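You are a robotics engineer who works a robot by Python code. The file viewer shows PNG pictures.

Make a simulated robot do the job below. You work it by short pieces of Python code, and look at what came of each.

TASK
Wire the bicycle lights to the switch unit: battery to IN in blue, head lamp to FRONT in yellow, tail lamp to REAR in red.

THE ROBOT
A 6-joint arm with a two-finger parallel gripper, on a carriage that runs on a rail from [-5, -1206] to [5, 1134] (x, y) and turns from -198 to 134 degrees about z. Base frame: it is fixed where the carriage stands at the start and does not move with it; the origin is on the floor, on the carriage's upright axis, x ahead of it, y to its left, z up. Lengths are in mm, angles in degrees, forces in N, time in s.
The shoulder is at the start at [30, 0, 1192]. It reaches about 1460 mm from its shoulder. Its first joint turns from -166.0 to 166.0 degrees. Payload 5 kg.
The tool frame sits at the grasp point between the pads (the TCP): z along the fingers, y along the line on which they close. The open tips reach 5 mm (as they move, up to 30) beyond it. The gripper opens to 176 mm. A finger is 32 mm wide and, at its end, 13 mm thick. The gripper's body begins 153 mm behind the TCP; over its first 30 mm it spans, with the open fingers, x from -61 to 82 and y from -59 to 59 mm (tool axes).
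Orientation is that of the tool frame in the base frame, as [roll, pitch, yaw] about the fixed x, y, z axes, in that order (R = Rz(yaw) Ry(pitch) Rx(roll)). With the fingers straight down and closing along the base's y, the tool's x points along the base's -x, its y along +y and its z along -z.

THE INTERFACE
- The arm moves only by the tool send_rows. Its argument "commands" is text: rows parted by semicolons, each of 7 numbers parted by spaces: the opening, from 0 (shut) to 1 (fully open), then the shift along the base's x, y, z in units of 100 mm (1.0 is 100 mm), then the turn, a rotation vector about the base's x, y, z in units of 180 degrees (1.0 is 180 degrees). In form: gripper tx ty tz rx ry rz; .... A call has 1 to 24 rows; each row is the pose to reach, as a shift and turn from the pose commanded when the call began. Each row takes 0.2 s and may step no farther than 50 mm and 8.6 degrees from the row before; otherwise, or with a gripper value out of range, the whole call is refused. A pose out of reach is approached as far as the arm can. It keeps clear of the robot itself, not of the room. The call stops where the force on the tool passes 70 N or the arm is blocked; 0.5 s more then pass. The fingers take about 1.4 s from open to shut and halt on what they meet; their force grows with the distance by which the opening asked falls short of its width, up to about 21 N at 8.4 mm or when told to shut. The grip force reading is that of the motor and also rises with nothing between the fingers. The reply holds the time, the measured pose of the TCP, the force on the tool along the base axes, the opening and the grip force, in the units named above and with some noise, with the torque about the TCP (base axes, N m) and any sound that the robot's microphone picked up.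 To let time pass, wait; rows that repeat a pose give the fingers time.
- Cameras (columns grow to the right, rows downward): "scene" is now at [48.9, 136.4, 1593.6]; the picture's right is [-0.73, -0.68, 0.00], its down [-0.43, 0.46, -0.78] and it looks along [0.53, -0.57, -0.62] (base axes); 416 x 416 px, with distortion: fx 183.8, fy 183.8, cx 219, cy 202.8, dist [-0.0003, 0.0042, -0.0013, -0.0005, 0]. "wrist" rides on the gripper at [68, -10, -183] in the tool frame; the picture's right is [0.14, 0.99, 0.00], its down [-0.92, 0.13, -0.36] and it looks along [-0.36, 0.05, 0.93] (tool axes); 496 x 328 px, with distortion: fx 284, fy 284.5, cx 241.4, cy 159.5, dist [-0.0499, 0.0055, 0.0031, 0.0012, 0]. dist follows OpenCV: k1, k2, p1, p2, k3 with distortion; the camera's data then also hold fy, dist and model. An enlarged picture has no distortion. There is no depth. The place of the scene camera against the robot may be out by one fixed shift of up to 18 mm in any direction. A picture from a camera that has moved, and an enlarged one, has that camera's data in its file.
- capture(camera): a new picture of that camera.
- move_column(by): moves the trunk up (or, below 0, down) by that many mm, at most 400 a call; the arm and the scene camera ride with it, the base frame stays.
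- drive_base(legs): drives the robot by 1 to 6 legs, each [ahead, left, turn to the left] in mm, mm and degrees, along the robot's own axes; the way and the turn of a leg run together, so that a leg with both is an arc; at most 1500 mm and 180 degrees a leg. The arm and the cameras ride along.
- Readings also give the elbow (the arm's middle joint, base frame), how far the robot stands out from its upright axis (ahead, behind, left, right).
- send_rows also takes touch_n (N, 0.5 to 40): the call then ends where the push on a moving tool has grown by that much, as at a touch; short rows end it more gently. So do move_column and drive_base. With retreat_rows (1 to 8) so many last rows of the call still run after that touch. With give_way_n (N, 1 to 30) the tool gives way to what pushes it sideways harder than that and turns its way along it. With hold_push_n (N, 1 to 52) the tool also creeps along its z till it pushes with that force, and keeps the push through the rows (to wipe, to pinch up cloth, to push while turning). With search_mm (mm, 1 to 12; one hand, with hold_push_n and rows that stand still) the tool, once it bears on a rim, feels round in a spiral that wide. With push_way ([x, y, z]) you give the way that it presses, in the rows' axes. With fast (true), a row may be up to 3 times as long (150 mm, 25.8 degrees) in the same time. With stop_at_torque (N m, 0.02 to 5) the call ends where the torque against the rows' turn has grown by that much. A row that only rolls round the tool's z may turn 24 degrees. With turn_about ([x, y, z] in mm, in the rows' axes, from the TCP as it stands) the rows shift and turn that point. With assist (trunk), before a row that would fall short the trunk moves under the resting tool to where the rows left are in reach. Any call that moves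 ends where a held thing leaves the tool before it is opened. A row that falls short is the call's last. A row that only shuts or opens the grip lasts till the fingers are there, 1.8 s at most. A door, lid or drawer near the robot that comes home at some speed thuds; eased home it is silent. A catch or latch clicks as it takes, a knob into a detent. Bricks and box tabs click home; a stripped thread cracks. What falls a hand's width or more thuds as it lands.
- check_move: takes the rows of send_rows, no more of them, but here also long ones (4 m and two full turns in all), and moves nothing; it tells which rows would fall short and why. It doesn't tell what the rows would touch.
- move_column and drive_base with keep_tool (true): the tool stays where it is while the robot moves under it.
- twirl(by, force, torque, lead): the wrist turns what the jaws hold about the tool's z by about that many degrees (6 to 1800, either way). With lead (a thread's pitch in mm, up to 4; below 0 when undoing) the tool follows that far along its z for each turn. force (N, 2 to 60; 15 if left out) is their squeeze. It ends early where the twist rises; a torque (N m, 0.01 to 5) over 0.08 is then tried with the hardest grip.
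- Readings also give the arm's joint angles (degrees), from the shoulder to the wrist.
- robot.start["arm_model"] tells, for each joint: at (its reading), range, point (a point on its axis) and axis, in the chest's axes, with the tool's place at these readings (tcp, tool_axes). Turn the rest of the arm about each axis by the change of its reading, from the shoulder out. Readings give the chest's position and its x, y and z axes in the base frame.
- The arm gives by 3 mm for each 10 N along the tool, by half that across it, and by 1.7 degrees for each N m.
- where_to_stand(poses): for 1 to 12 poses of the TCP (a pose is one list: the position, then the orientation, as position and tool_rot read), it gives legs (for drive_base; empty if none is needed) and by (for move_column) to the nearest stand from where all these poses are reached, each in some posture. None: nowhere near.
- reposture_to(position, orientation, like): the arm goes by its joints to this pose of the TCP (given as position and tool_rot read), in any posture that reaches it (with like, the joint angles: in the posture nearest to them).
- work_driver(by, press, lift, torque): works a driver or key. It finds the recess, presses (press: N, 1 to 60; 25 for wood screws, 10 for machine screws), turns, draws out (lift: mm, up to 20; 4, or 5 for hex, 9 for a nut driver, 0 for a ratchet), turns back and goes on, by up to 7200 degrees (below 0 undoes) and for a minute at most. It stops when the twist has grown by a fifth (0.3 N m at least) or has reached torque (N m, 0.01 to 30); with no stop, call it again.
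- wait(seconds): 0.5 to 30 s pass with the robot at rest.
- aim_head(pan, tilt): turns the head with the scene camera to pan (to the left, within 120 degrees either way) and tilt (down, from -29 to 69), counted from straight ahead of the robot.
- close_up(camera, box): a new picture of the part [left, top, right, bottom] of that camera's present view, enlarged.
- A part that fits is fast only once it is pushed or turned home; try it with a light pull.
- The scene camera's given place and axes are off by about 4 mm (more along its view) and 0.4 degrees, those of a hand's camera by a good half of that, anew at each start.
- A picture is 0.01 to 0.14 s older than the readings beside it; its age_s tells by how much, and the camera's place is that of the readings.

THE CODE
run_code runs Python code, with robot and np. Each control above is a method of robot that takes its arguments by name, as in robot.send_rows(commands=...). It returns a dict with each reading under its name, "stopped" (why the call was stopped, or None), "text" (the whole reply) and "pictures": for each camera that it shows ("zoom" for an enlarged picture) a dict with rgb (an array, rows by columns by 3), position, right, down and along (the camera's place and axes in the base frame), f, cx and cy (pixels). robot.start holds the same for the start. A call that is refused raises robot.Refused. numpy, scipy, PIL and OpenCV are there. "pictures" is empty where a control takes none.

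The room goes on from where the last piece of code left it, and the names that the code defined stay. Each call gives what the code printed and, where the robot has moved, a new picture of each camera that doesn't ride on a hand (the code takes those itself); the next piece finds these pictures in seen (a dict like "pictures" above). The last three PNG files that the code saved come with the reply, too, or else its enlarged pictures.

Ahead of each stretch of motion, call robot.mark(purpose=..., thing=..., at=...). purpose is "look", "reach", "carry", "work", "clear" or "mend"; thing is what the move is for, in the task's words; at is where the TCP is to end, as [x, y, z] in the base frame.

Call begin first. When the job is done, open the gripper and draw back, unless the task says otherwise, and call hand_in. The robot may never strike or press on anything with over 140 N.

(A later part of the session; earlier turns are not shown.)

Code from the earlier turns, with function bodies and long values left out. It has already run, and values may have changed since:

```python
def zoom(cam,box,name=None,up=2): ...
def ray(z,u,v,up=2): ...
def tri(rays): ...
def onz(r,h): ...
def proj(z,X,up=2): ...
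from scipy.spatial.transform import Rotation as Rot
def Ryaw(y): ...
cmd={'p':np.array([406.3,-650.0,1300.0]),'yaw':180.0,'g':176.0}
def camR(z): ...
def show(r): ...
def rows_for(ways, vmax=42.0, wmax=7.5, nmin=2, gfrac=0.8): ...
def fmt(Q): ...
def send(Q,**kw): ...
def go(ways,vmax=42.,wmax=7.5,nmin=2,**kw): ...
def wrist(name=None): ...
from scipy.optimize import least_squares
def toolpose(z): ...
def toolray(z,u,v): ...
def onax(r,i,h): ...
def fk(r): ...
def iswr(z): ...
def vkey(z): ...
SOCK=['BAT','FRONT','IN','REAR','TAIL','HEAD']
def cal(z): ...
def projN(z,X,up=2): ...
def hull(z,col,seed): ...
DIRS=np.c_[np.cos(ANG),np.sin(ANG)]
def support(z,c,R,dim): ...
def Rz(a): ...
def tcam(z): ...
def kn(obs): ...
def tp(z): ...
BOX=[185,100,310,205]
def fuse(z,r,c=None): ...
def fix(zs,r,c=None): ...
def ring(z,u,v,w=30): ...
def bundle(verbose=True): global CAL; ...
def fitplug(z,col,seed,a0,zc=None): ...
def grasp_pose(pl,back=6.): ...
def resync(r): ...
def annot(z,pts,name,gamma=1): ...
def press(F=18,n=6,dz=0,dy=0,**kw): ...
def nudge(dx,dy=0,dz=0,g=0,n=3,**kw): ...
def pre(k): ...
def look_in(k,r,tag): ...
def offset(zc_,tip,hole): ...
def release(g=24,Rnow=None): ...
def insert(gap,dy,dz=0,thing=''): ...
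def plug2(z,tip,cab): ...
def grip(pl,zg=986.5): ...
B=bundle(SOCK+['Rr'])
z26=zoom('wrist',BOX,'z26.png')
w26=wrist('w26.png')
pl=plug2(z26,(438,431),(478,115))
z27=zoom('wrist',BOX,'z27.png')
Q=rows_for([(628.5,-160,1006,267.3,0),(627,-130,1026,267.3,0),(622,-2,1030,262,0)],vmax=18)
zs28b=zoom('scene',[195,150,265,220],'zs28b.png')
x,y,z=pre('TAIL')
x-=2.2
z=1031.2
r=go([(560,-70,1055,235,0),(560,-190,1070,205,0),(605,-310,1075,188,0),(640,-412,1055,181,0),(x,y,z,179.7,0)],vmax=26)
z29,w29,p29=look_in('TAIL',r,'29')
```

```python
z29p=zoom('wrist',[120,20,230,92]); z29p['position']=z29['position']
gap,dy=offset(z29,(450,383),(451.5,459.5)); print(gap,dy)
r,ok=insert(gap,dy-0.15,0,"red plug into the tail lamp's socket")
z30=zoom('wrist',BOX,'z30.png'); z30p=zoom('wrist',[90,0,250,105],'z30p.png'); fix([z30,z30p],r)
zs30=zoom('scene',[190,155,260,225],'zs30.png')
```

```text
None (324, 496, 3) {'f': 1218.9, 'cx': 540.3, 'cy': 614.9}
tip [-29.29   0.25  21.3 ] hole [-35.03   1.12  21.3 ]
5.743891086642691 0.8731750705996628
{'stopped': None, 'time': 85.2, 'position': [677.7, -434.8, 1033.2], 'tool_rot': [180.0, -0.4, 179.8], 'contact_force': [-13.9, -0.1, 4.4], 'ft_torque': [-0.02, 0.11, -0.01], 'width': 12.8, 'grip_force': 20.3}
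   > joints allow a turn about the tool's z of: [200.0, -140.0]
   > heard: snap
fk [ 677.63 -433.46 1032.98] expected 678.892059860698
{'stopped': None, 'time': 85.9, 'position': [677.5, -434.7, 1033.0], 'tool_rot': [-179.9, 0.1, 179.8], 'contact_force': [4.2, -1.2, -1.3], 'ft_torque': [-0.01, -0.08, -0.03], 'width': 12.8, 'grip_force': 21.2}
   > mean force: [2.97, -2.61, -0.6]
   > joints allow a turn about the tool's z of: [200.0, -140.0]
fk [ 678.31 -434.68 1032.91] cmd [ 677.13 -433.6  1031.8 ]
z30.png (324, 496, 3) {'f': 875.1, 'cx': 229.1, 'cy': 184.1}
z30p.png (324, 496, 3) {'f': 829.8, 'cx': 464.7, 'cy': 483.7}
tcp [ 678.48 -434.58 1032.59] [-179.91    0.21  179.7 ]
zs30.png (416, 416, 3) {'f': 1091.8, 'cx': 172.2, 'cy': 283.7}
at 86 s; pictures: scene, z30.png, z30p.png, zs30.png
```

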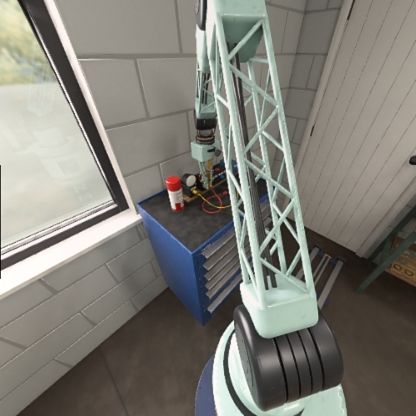

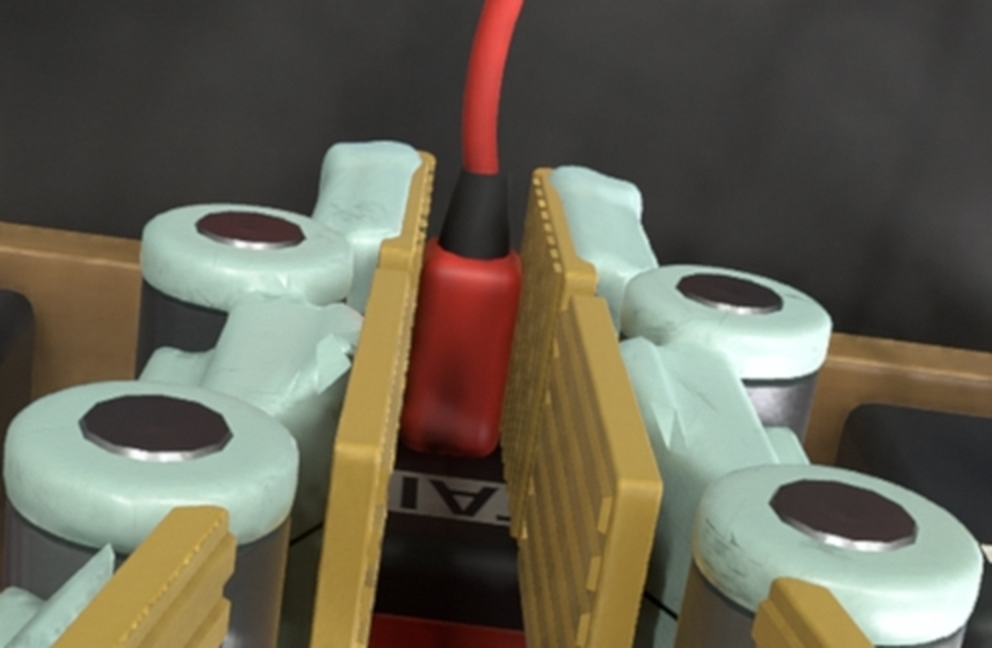

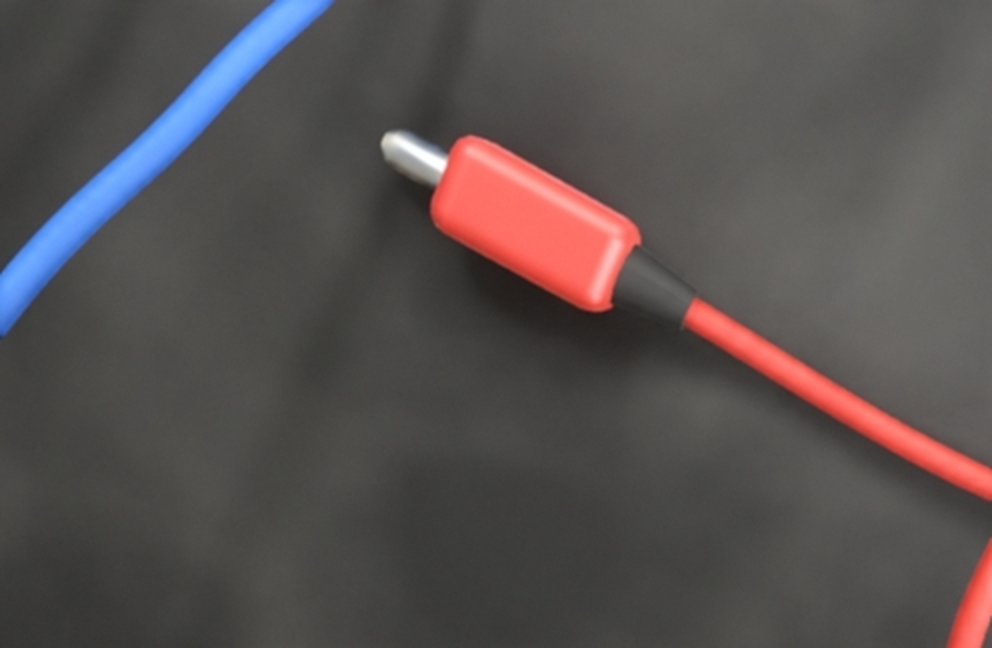

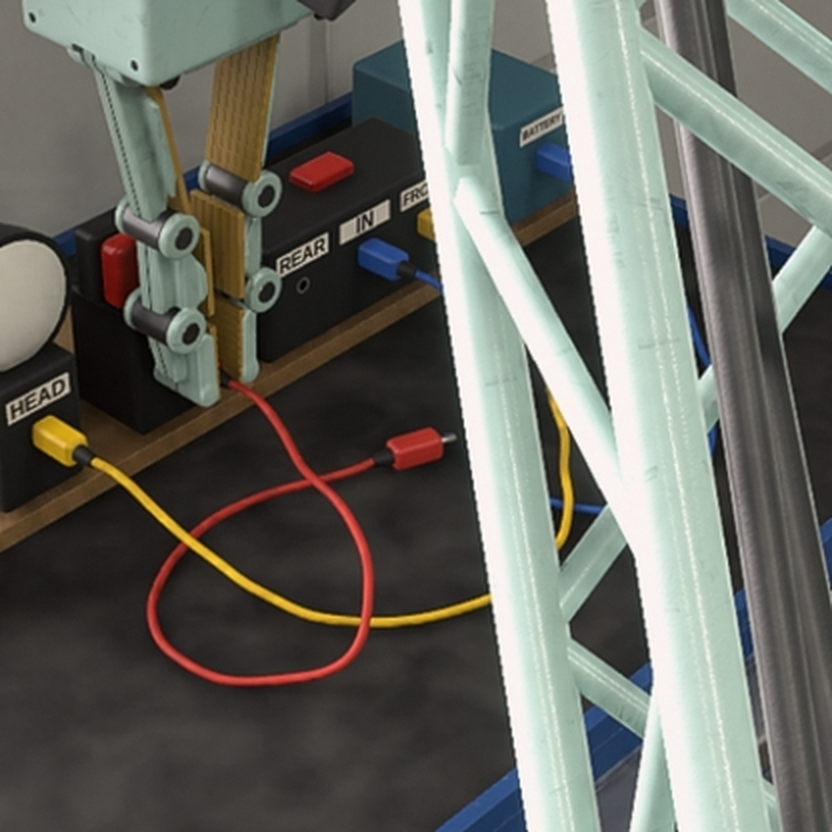

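```python
pl=plug2(z30p,(382,141),(690,313))
H=[(cal(z),(hull(z,'R',s)@DIRS.T).max(0)+.3) for z,s in((z30p,(536,224)),(zs30,(415,448)))]
def f(x): return np.concatenate([support(z,x[:3]+(x[6:9] if not iswr(z) else 0),Rot.from_euler('xyz',x[3:6],degrees=True).as_matrix(),[26,13.6,12.4,3.3])-h for z,h in H]+[x[6:9]*2])
for r0 in(-20,0,20):
    s=least_squares(f,np.r_[pl[:2],966.5,r0,0,pl[2],0,0,0]); print(s.x,np.std(s.fun))
print(tri([ray(cal(z30p),382,141),ray(cal(zs30),456,437)]),tri([ray(cal(z30p),690,313),ray(cal(zs30),373,461)]))
gx,gy,gyaw=grasp_pose(pl); print(gx,gy,gyaw); Rg=Ryaw(gyaw)
for uv,h in[((305,0),965),((200,110),975),((90,205),985),((0,305),995)]:
    X=onz(ray(cal(z30p),*uv),h); print('blue',X,Rg.T@(X-np.array([gx,gy,987])))
```

```text
[ 604.   -499.99 -110.53] len 45.97
[ 603.66 -500.11  967.41    1.61    2.25 -109.91    0.66    0.79   -0.58] 0.8886975280851838
[ 603.66 -500.11  967.41    1.61    2.25 -109.91    0.66    0.79   -0.58] 0.8886974585683368
[ 603.66 -500.11  967.41    1.61    2.25 -109.91    0.66    0.79   -0.58] 0.8886974323196395
(array([ 596.21, -521.33,  965.97]), [np.float64(0.48092775253653525), np.float64(0.4809277525367519)]) (array([ 612.13, -478.44,  966.33]), [np.float64(0.08855292447989314), np.float64(0.08855292447980778)])
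606.1040976227277 -494.37046730537355 69.47108385151783
blue [ 580.29 -532.35  965.  ] [-44.63 -10.86  22.  ]
blue [ 595.83 -542.47  975.  ] [-48.65   7.24  12.  ]
blue [ 609.1  -552.57  985.  ] [-53.45  23.22   2.  ]
blue [ 622.01 -559.56  995.  ] [-55.48  37.75  -8.  ]
at 86 s; pictures: none, as the robot has not moved
```

```python
robot.mark(purpose='clear',thing="red plug in the tail lamp",at=list(cmd['p']+[-6,0,26]))
r=release(24)
robot.mark(purpose='reach',thing="red lead's second plug",at=[gx,gy,987])
r=go([(640,-458,1066,140,24),(611,-490,1040,88,24),(gx,gy,1010,gyaw,24)],wmax=8.2)
z31=zoom('wrist',BOX,'z31.png'); w31=wrist('w31.png'); z31b=zoom('wrist',[330,100,496,240]); p31=fix([z31,w31,z31b],r,cmd['p']); print(fk(r)[0],cmd)
u=projN(cal(z31),[[pl[0],pl[1],966.]])[0]; pl=fitplug(z31,'R',u,pl[2])
```

```text
{'stopped': None, 'time': 87.8, 'position': [670.7, -435.8, 1058.5], 'tool_rot': [-179.9, 0.5, 179.7], 'contact_force': [0.1, -0.1, -0.3], 'ft_torque': [0.04, 0.06, 0.0], 'width': 24.0, 'grip_force': 0.0}
   > joints allow a turn about the tool's z of: [200.0, -130.0]
fk-cmd [-2.39 -0.78  0.41]
{'stopped': None, 'time': 91.5, 'position': [605.2, -495.2, 1009.6], 'tool_rot': [-180.0, -0.2, 69.4], 'contact_force': [-0.2, 0.3, 0.4], 'ft_torque': [-0.06, -0.03, 0.01], 'width': 24.0, 'grip_force': 0.0}
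   > joints allow a turn about the tool's z of: [100.0, -240.0]
z31.png (324, 496, 3) {'f': 875.1, 'cx': 229.1, 'cy': 184.1}
None (324, 496, 3) {'f': 633.1, 'cx': -109.6, 'cy': 139.8}
tcp [ 605.31 -495.16 1010.12] [-179.91   -0.26   69.46]
[ 604.29 -495.71 1010.47] {'p': array([ 606.1 , -494.37, 1010.  ]), 'yaw': np.float64(69.47108385151783), 'g': np.float64(24.0)}
plug [ 604.12 -499.17 -110.56] rms 0.54  free z [ 604.11 -499.23  966.46 -110.56]
at 91 s; pictures: scene, z31.png, w31.png
```

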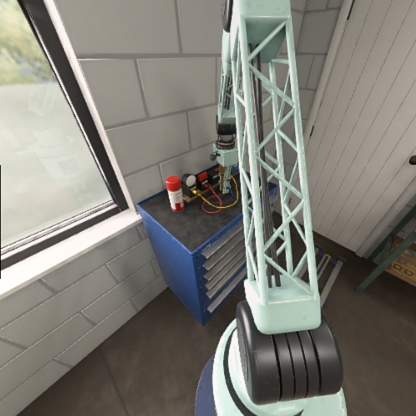

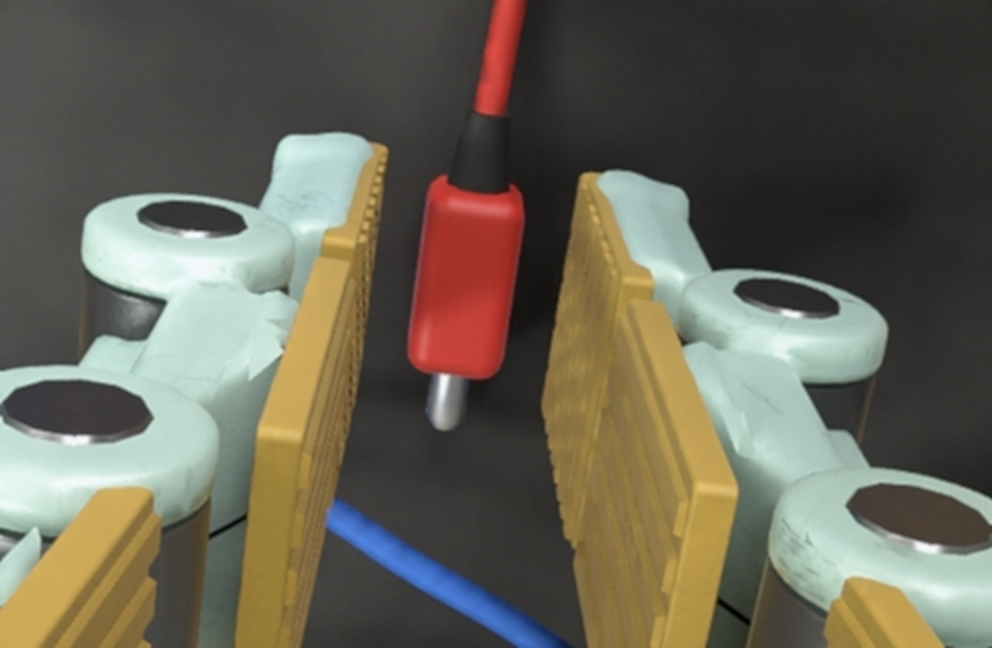

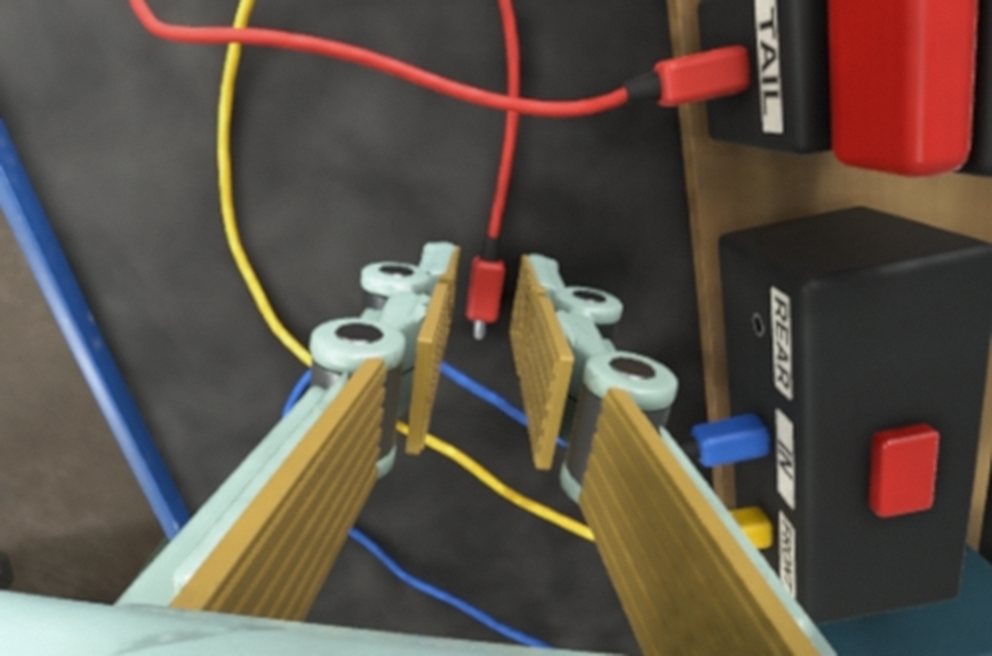

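```python
cmd['p']=cmd['p']+np.array([-0.7,-0.7,0])
r=grip(pl,986.8)
z32=zoom('wrist',BOX,'z32.png'); p32=fix([z32],r,cmd['p']); print(fk(r)[0],cmd['p'])
```

```text
{'stopped': None, 'time': 93.9, 'position': [605.3, -495.0, 987.8], 'tool_rot': [179.9, 0.0, 69.6], 'contact_force': [-0.6, 0.4, 3.4], 'ft_torque': [0.01, -0.04, 0.01], 'width': 13.1, 'grip_force': 19.5}
   > joints allow a turn about the tool's z of: [100.0, -240.0]
z32.png (324, 496, 3) {'f': 875.1, 'cx': 229.1, 'cy': 184.1}
tcp [ 605.7  -494.27  987.59] [179.73   0.04  69.69]
[ 605.13 -494.02  988.12] [ 606.23 -493.55  986.8 ]
at 94 s; pictures: scene, z32.png
```

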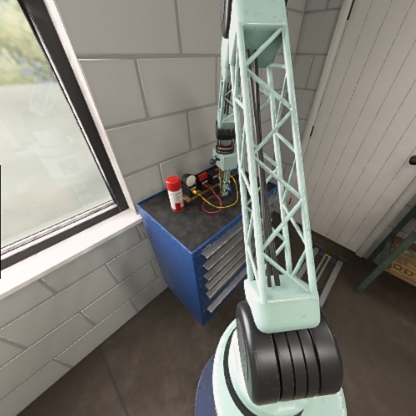

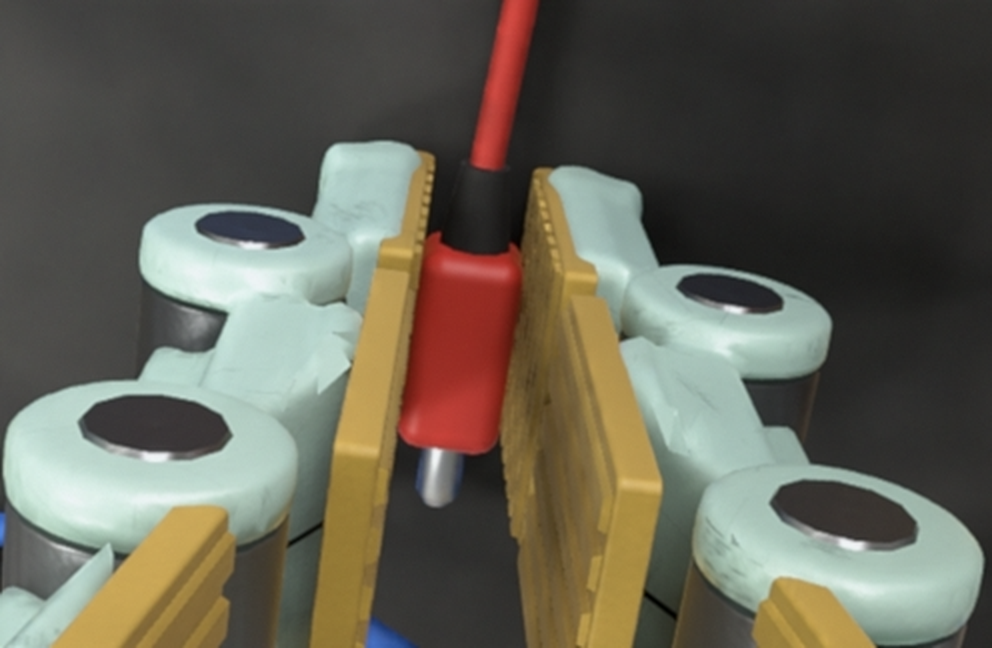

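```python
cmd['p']=cmd['p']+np.array([-0.4,-0.4,0])
x,y,z=pre('REAR'); x-=1.3; y+=0.3; z=1031.4
robot.mark(purpose='carry',thing="red plug to the REAR socket",at=[x,y,z])
r=go([(607,-495,1006,77,0),(622,-510,1032,125,0),(648,-518,1032,170,0),(x,y,z,179.7,0)],vmax=20,wmax=8)
z33,w33,p33=look_in('REAR',r,'33'); print(fk(r)[0])
zs33=zoom('scene',[160,140,280,250],'zs33.png')
```

```text
{'stopped': None, 'time': 97.8, 'position': [664.6, -517.6, 1030.6], 'tool_rot': [-179.9, 0.2, 179.7], 'contact_force': [0.4, 0.6, 0.1], 'ft_torque': [-0.03, 0.02, 0.01], 'width': 13.1, 'grip_force': 19.6}
   > joints allow a turn about the tool's z of: [210.0, -130.0]
None (324, 496, 3) {'f': 1673.2, 'cx': 244.6, 'cy': 56.1}
tcp [ 664.15 -518.42 1031.65] [-179.9     0.07  179.77]
pred [427.99 434.53] cmd [ 663.81 -518.99 1031.4 ]
[ 663.64 -518.2  1031.86]
zs33.png (416, 416, 3) {'f': 636.4, 'cx': 204.3, 'cy': 234.6}
at 98 s; pictures: scene, w33.png, z33.png, zs33.png
```

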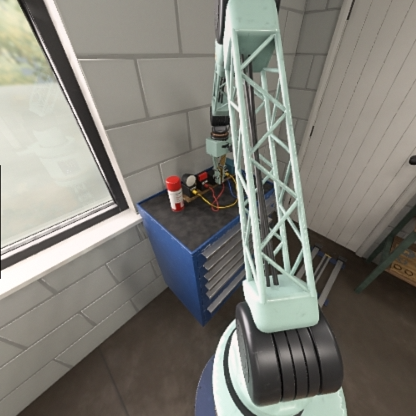

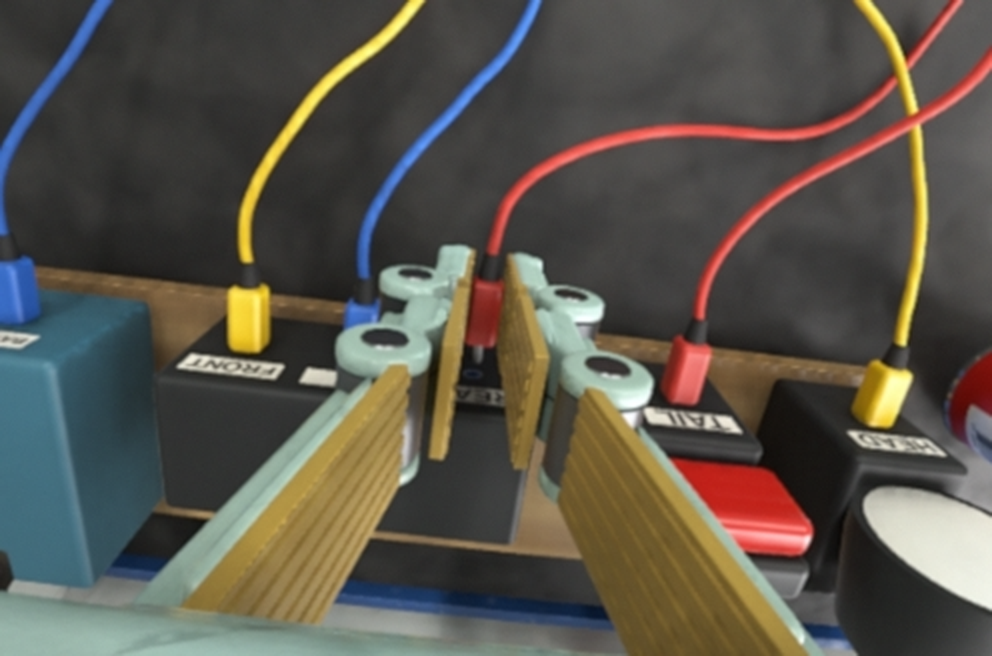

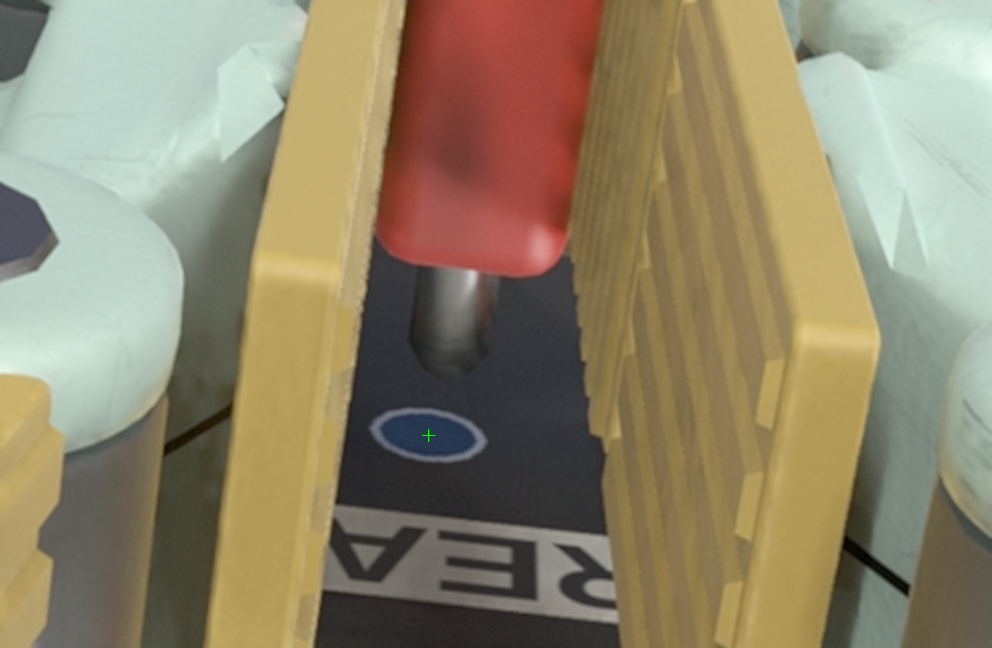

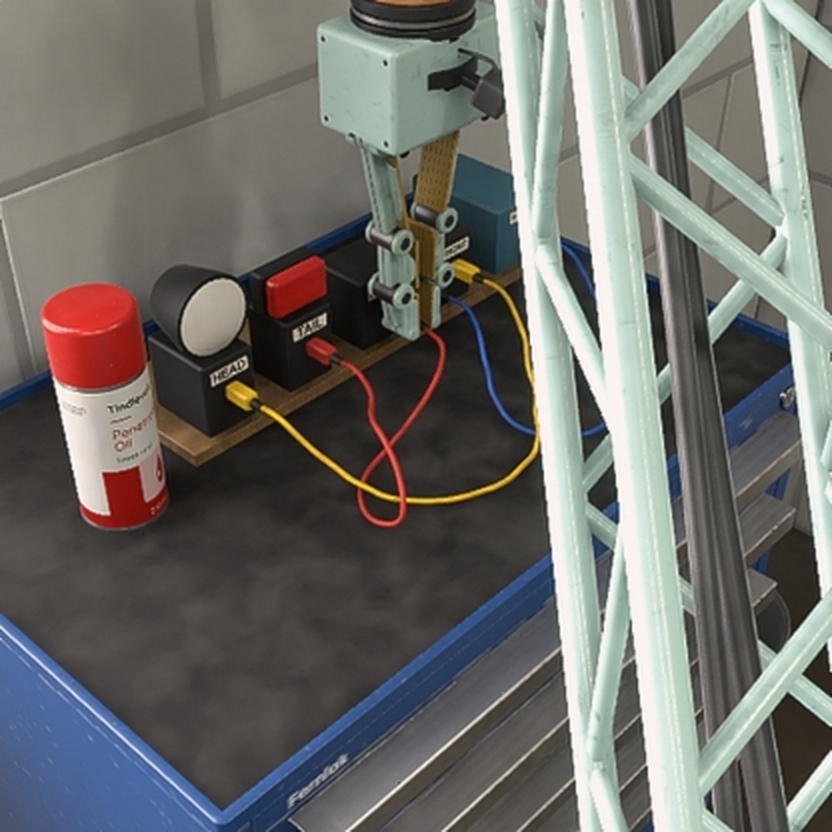

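```python
gap,dy=offset(z33,(447.5,377),(428.5,435)); print(gap,dy)
r,ok=insert(gap,dy-0.2,0,"red plug into the REAR socket")
z34=zoom('wrist',BOX,'z34.png')
```

```text
tip [-28.86   0.02  21.3 ] hole [-33.39  -0.68  21.3 ]
4.526370576112853 -0.7057586360517352
{'stopped': None, 'time': 99.9, 'position': [679.0, -519.0, 1031.0], 'tool_rot': [179.9, -0.4, 179.8], 'contact_force': [-12.2, 2.7, 2.3], 'ft_torque': [0.07, 0.2, 0.06], 'width': 12.8, 'grip_force': 20.1}
   > joints allow a turn about the tool's z of: [210.0, -130.0]
   > heard: snap
fk [ 679.29 -520.15 1032.08] expected 678.0323410139805
{'stopped': None, 'time': 100.6, 'position': [678.8, -518.8, 1030.8], 'tool_rot': [-179.9, 0.2, 179.8], 'contact_force': [2.8, 0.4, -0.3], 'ft_torque': [0.02, -0.07, 0.01], 'width': 12.8, 'grip_force': 20.2}
   > mean force: [2.18, 0.11, -0.95]
   > joints allow a turn about the tool's z of: [210.0, -130.0]
fk [ 679.11 -519.3  1030.45] cmd [ 676.95 -519.56 1031.73]
z34.png (324, 496, 3) {'f': 875.1, 'cx': 229.1, 'cy': 184.1}
at 101 s; pictures: scene, z34.png
```

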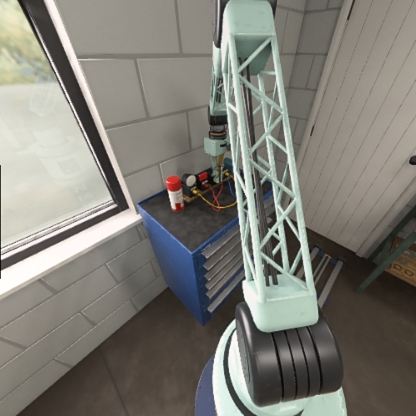

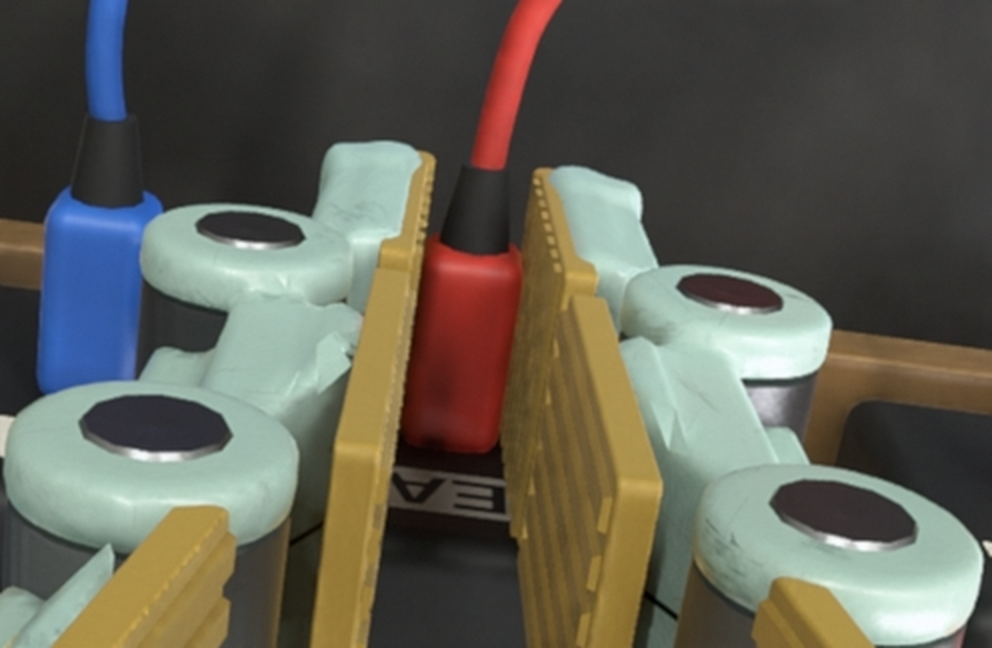

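```python
robot.mark(purpose='clear',thing="red plug in REAR",at=[600,-530,1220])
r=release(24)
r=go([(650,-522,1115,179.8,40),(600,-530,1220,180,176)],vmax=35)
w35=wrist('w35.png')
pts=projN(cal(w35),[B[k] for k in SOCK],1); print(pts)
z35=zoom('wrist',[pts[:,0].min()-25,pts[:,1].min()-60,pts[:,0].max()+25,pts[:,1].max()+50],'z35.png')
zs35=zoom('scene',[160,140,280,250],'zs35.png')
```

```text
{'stopped': None, 'time': 102.4, 'position': [671.5, -519.9, 1056.3], 'tool_rot': [-180.0, 0.2, 179.8], 'contact_force': [-0.8, 0.3, 0.1], 'ft_torque': [-0.03, 0.0, 0.0], 'width': 24.2, 'grip_force': 0.1}
   > joints allow a turn about the tool's z of: [210.0, -130.0]
fk-cmd [ 1.58 -0.06 -0.58]
{'stopped': None, 'time': 104.3, 'position': [599.7, -529.8, 1219.2], 'tool_rot': [179.9, 0.5, 179.8], 'contact_force': [1.1, -0.3, -0.6], 'ft_torque': [0.04, 0.07, -0.02], 'width': 175.8, 'grip_force': 0.1}
   > joints allow a turn about the tool's z of: [210.0, -130.0]
[[116.63 151.75]
 [181.25 160.  ]
 [211.38 164.02]
 [240.98 167.73]
 [296.33 174.8 ]
 [350.66 181.83]]
z35.png (324, 496, 3) {'f': 487.3, 'cx': 263.4, 'cy': 160.2}
zs35.png (416, 416, 3) {'f': 636.4, 'cx': 204.3, 'cy': 234.6}
at 104 s; pictures: scene, w35.png, z35.png, zs35.png
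```

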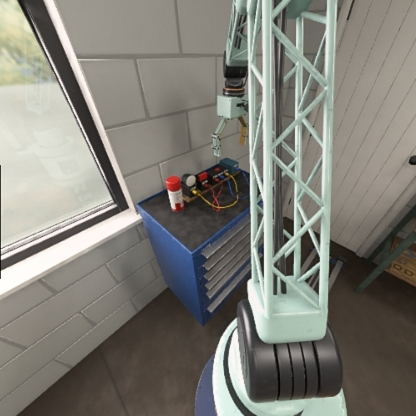

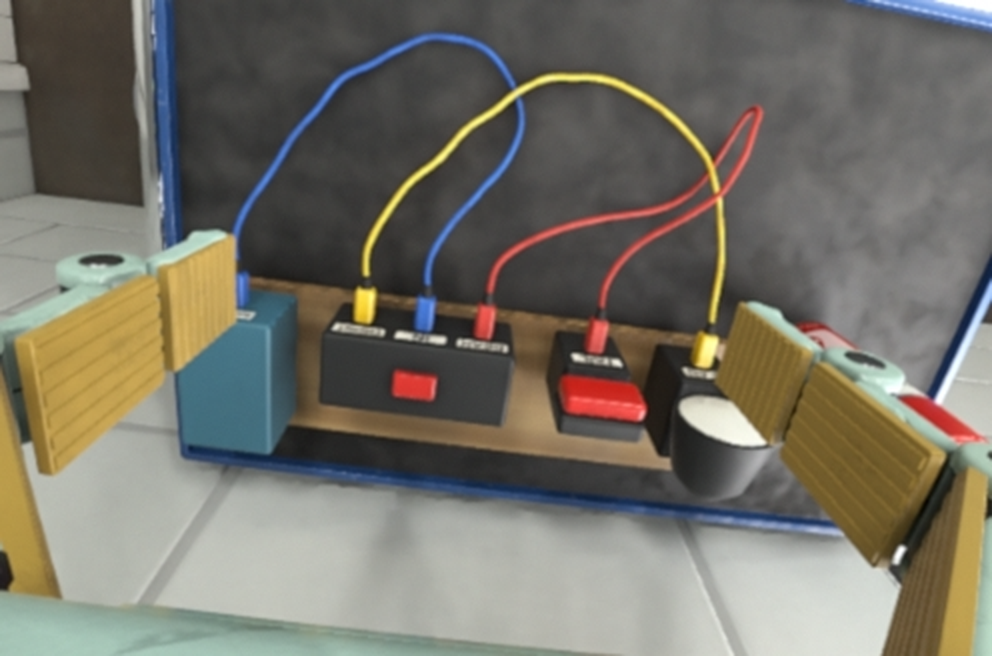

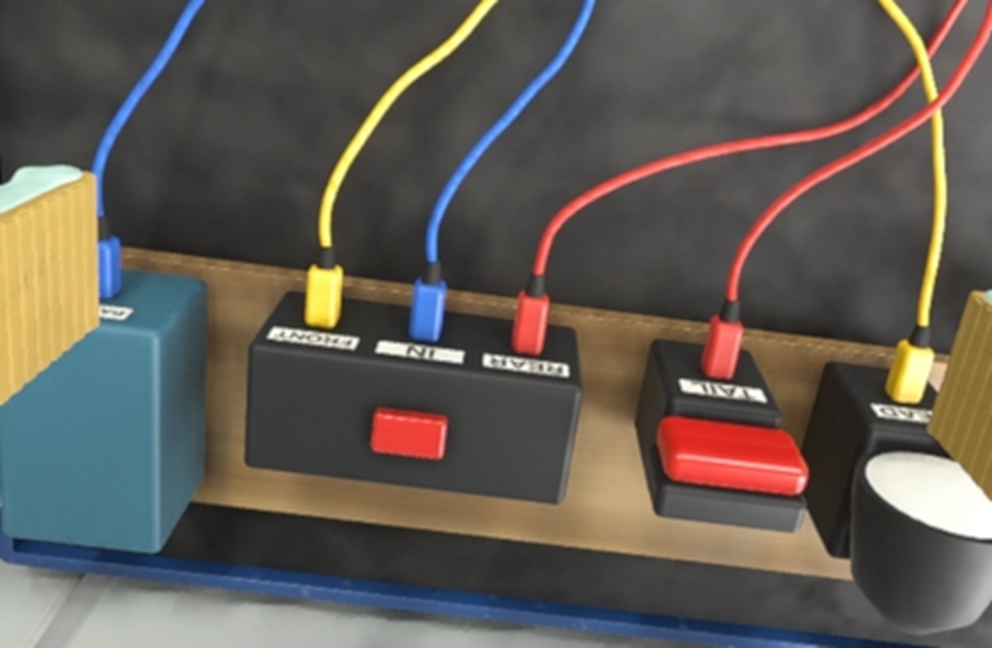

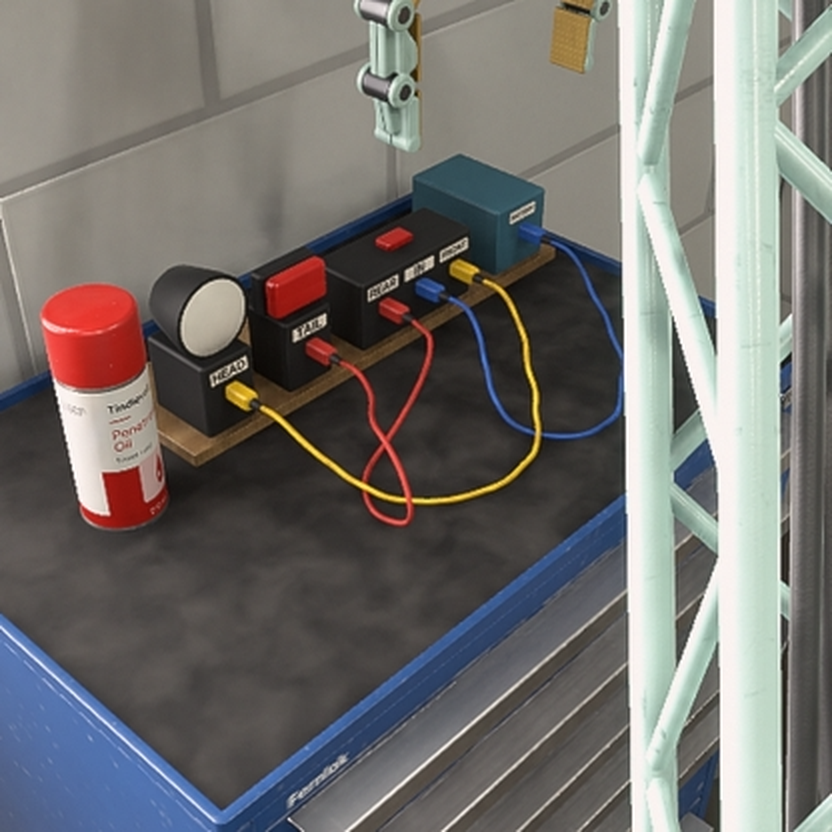

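Request:
hand_in()

```text
Handed in.
```

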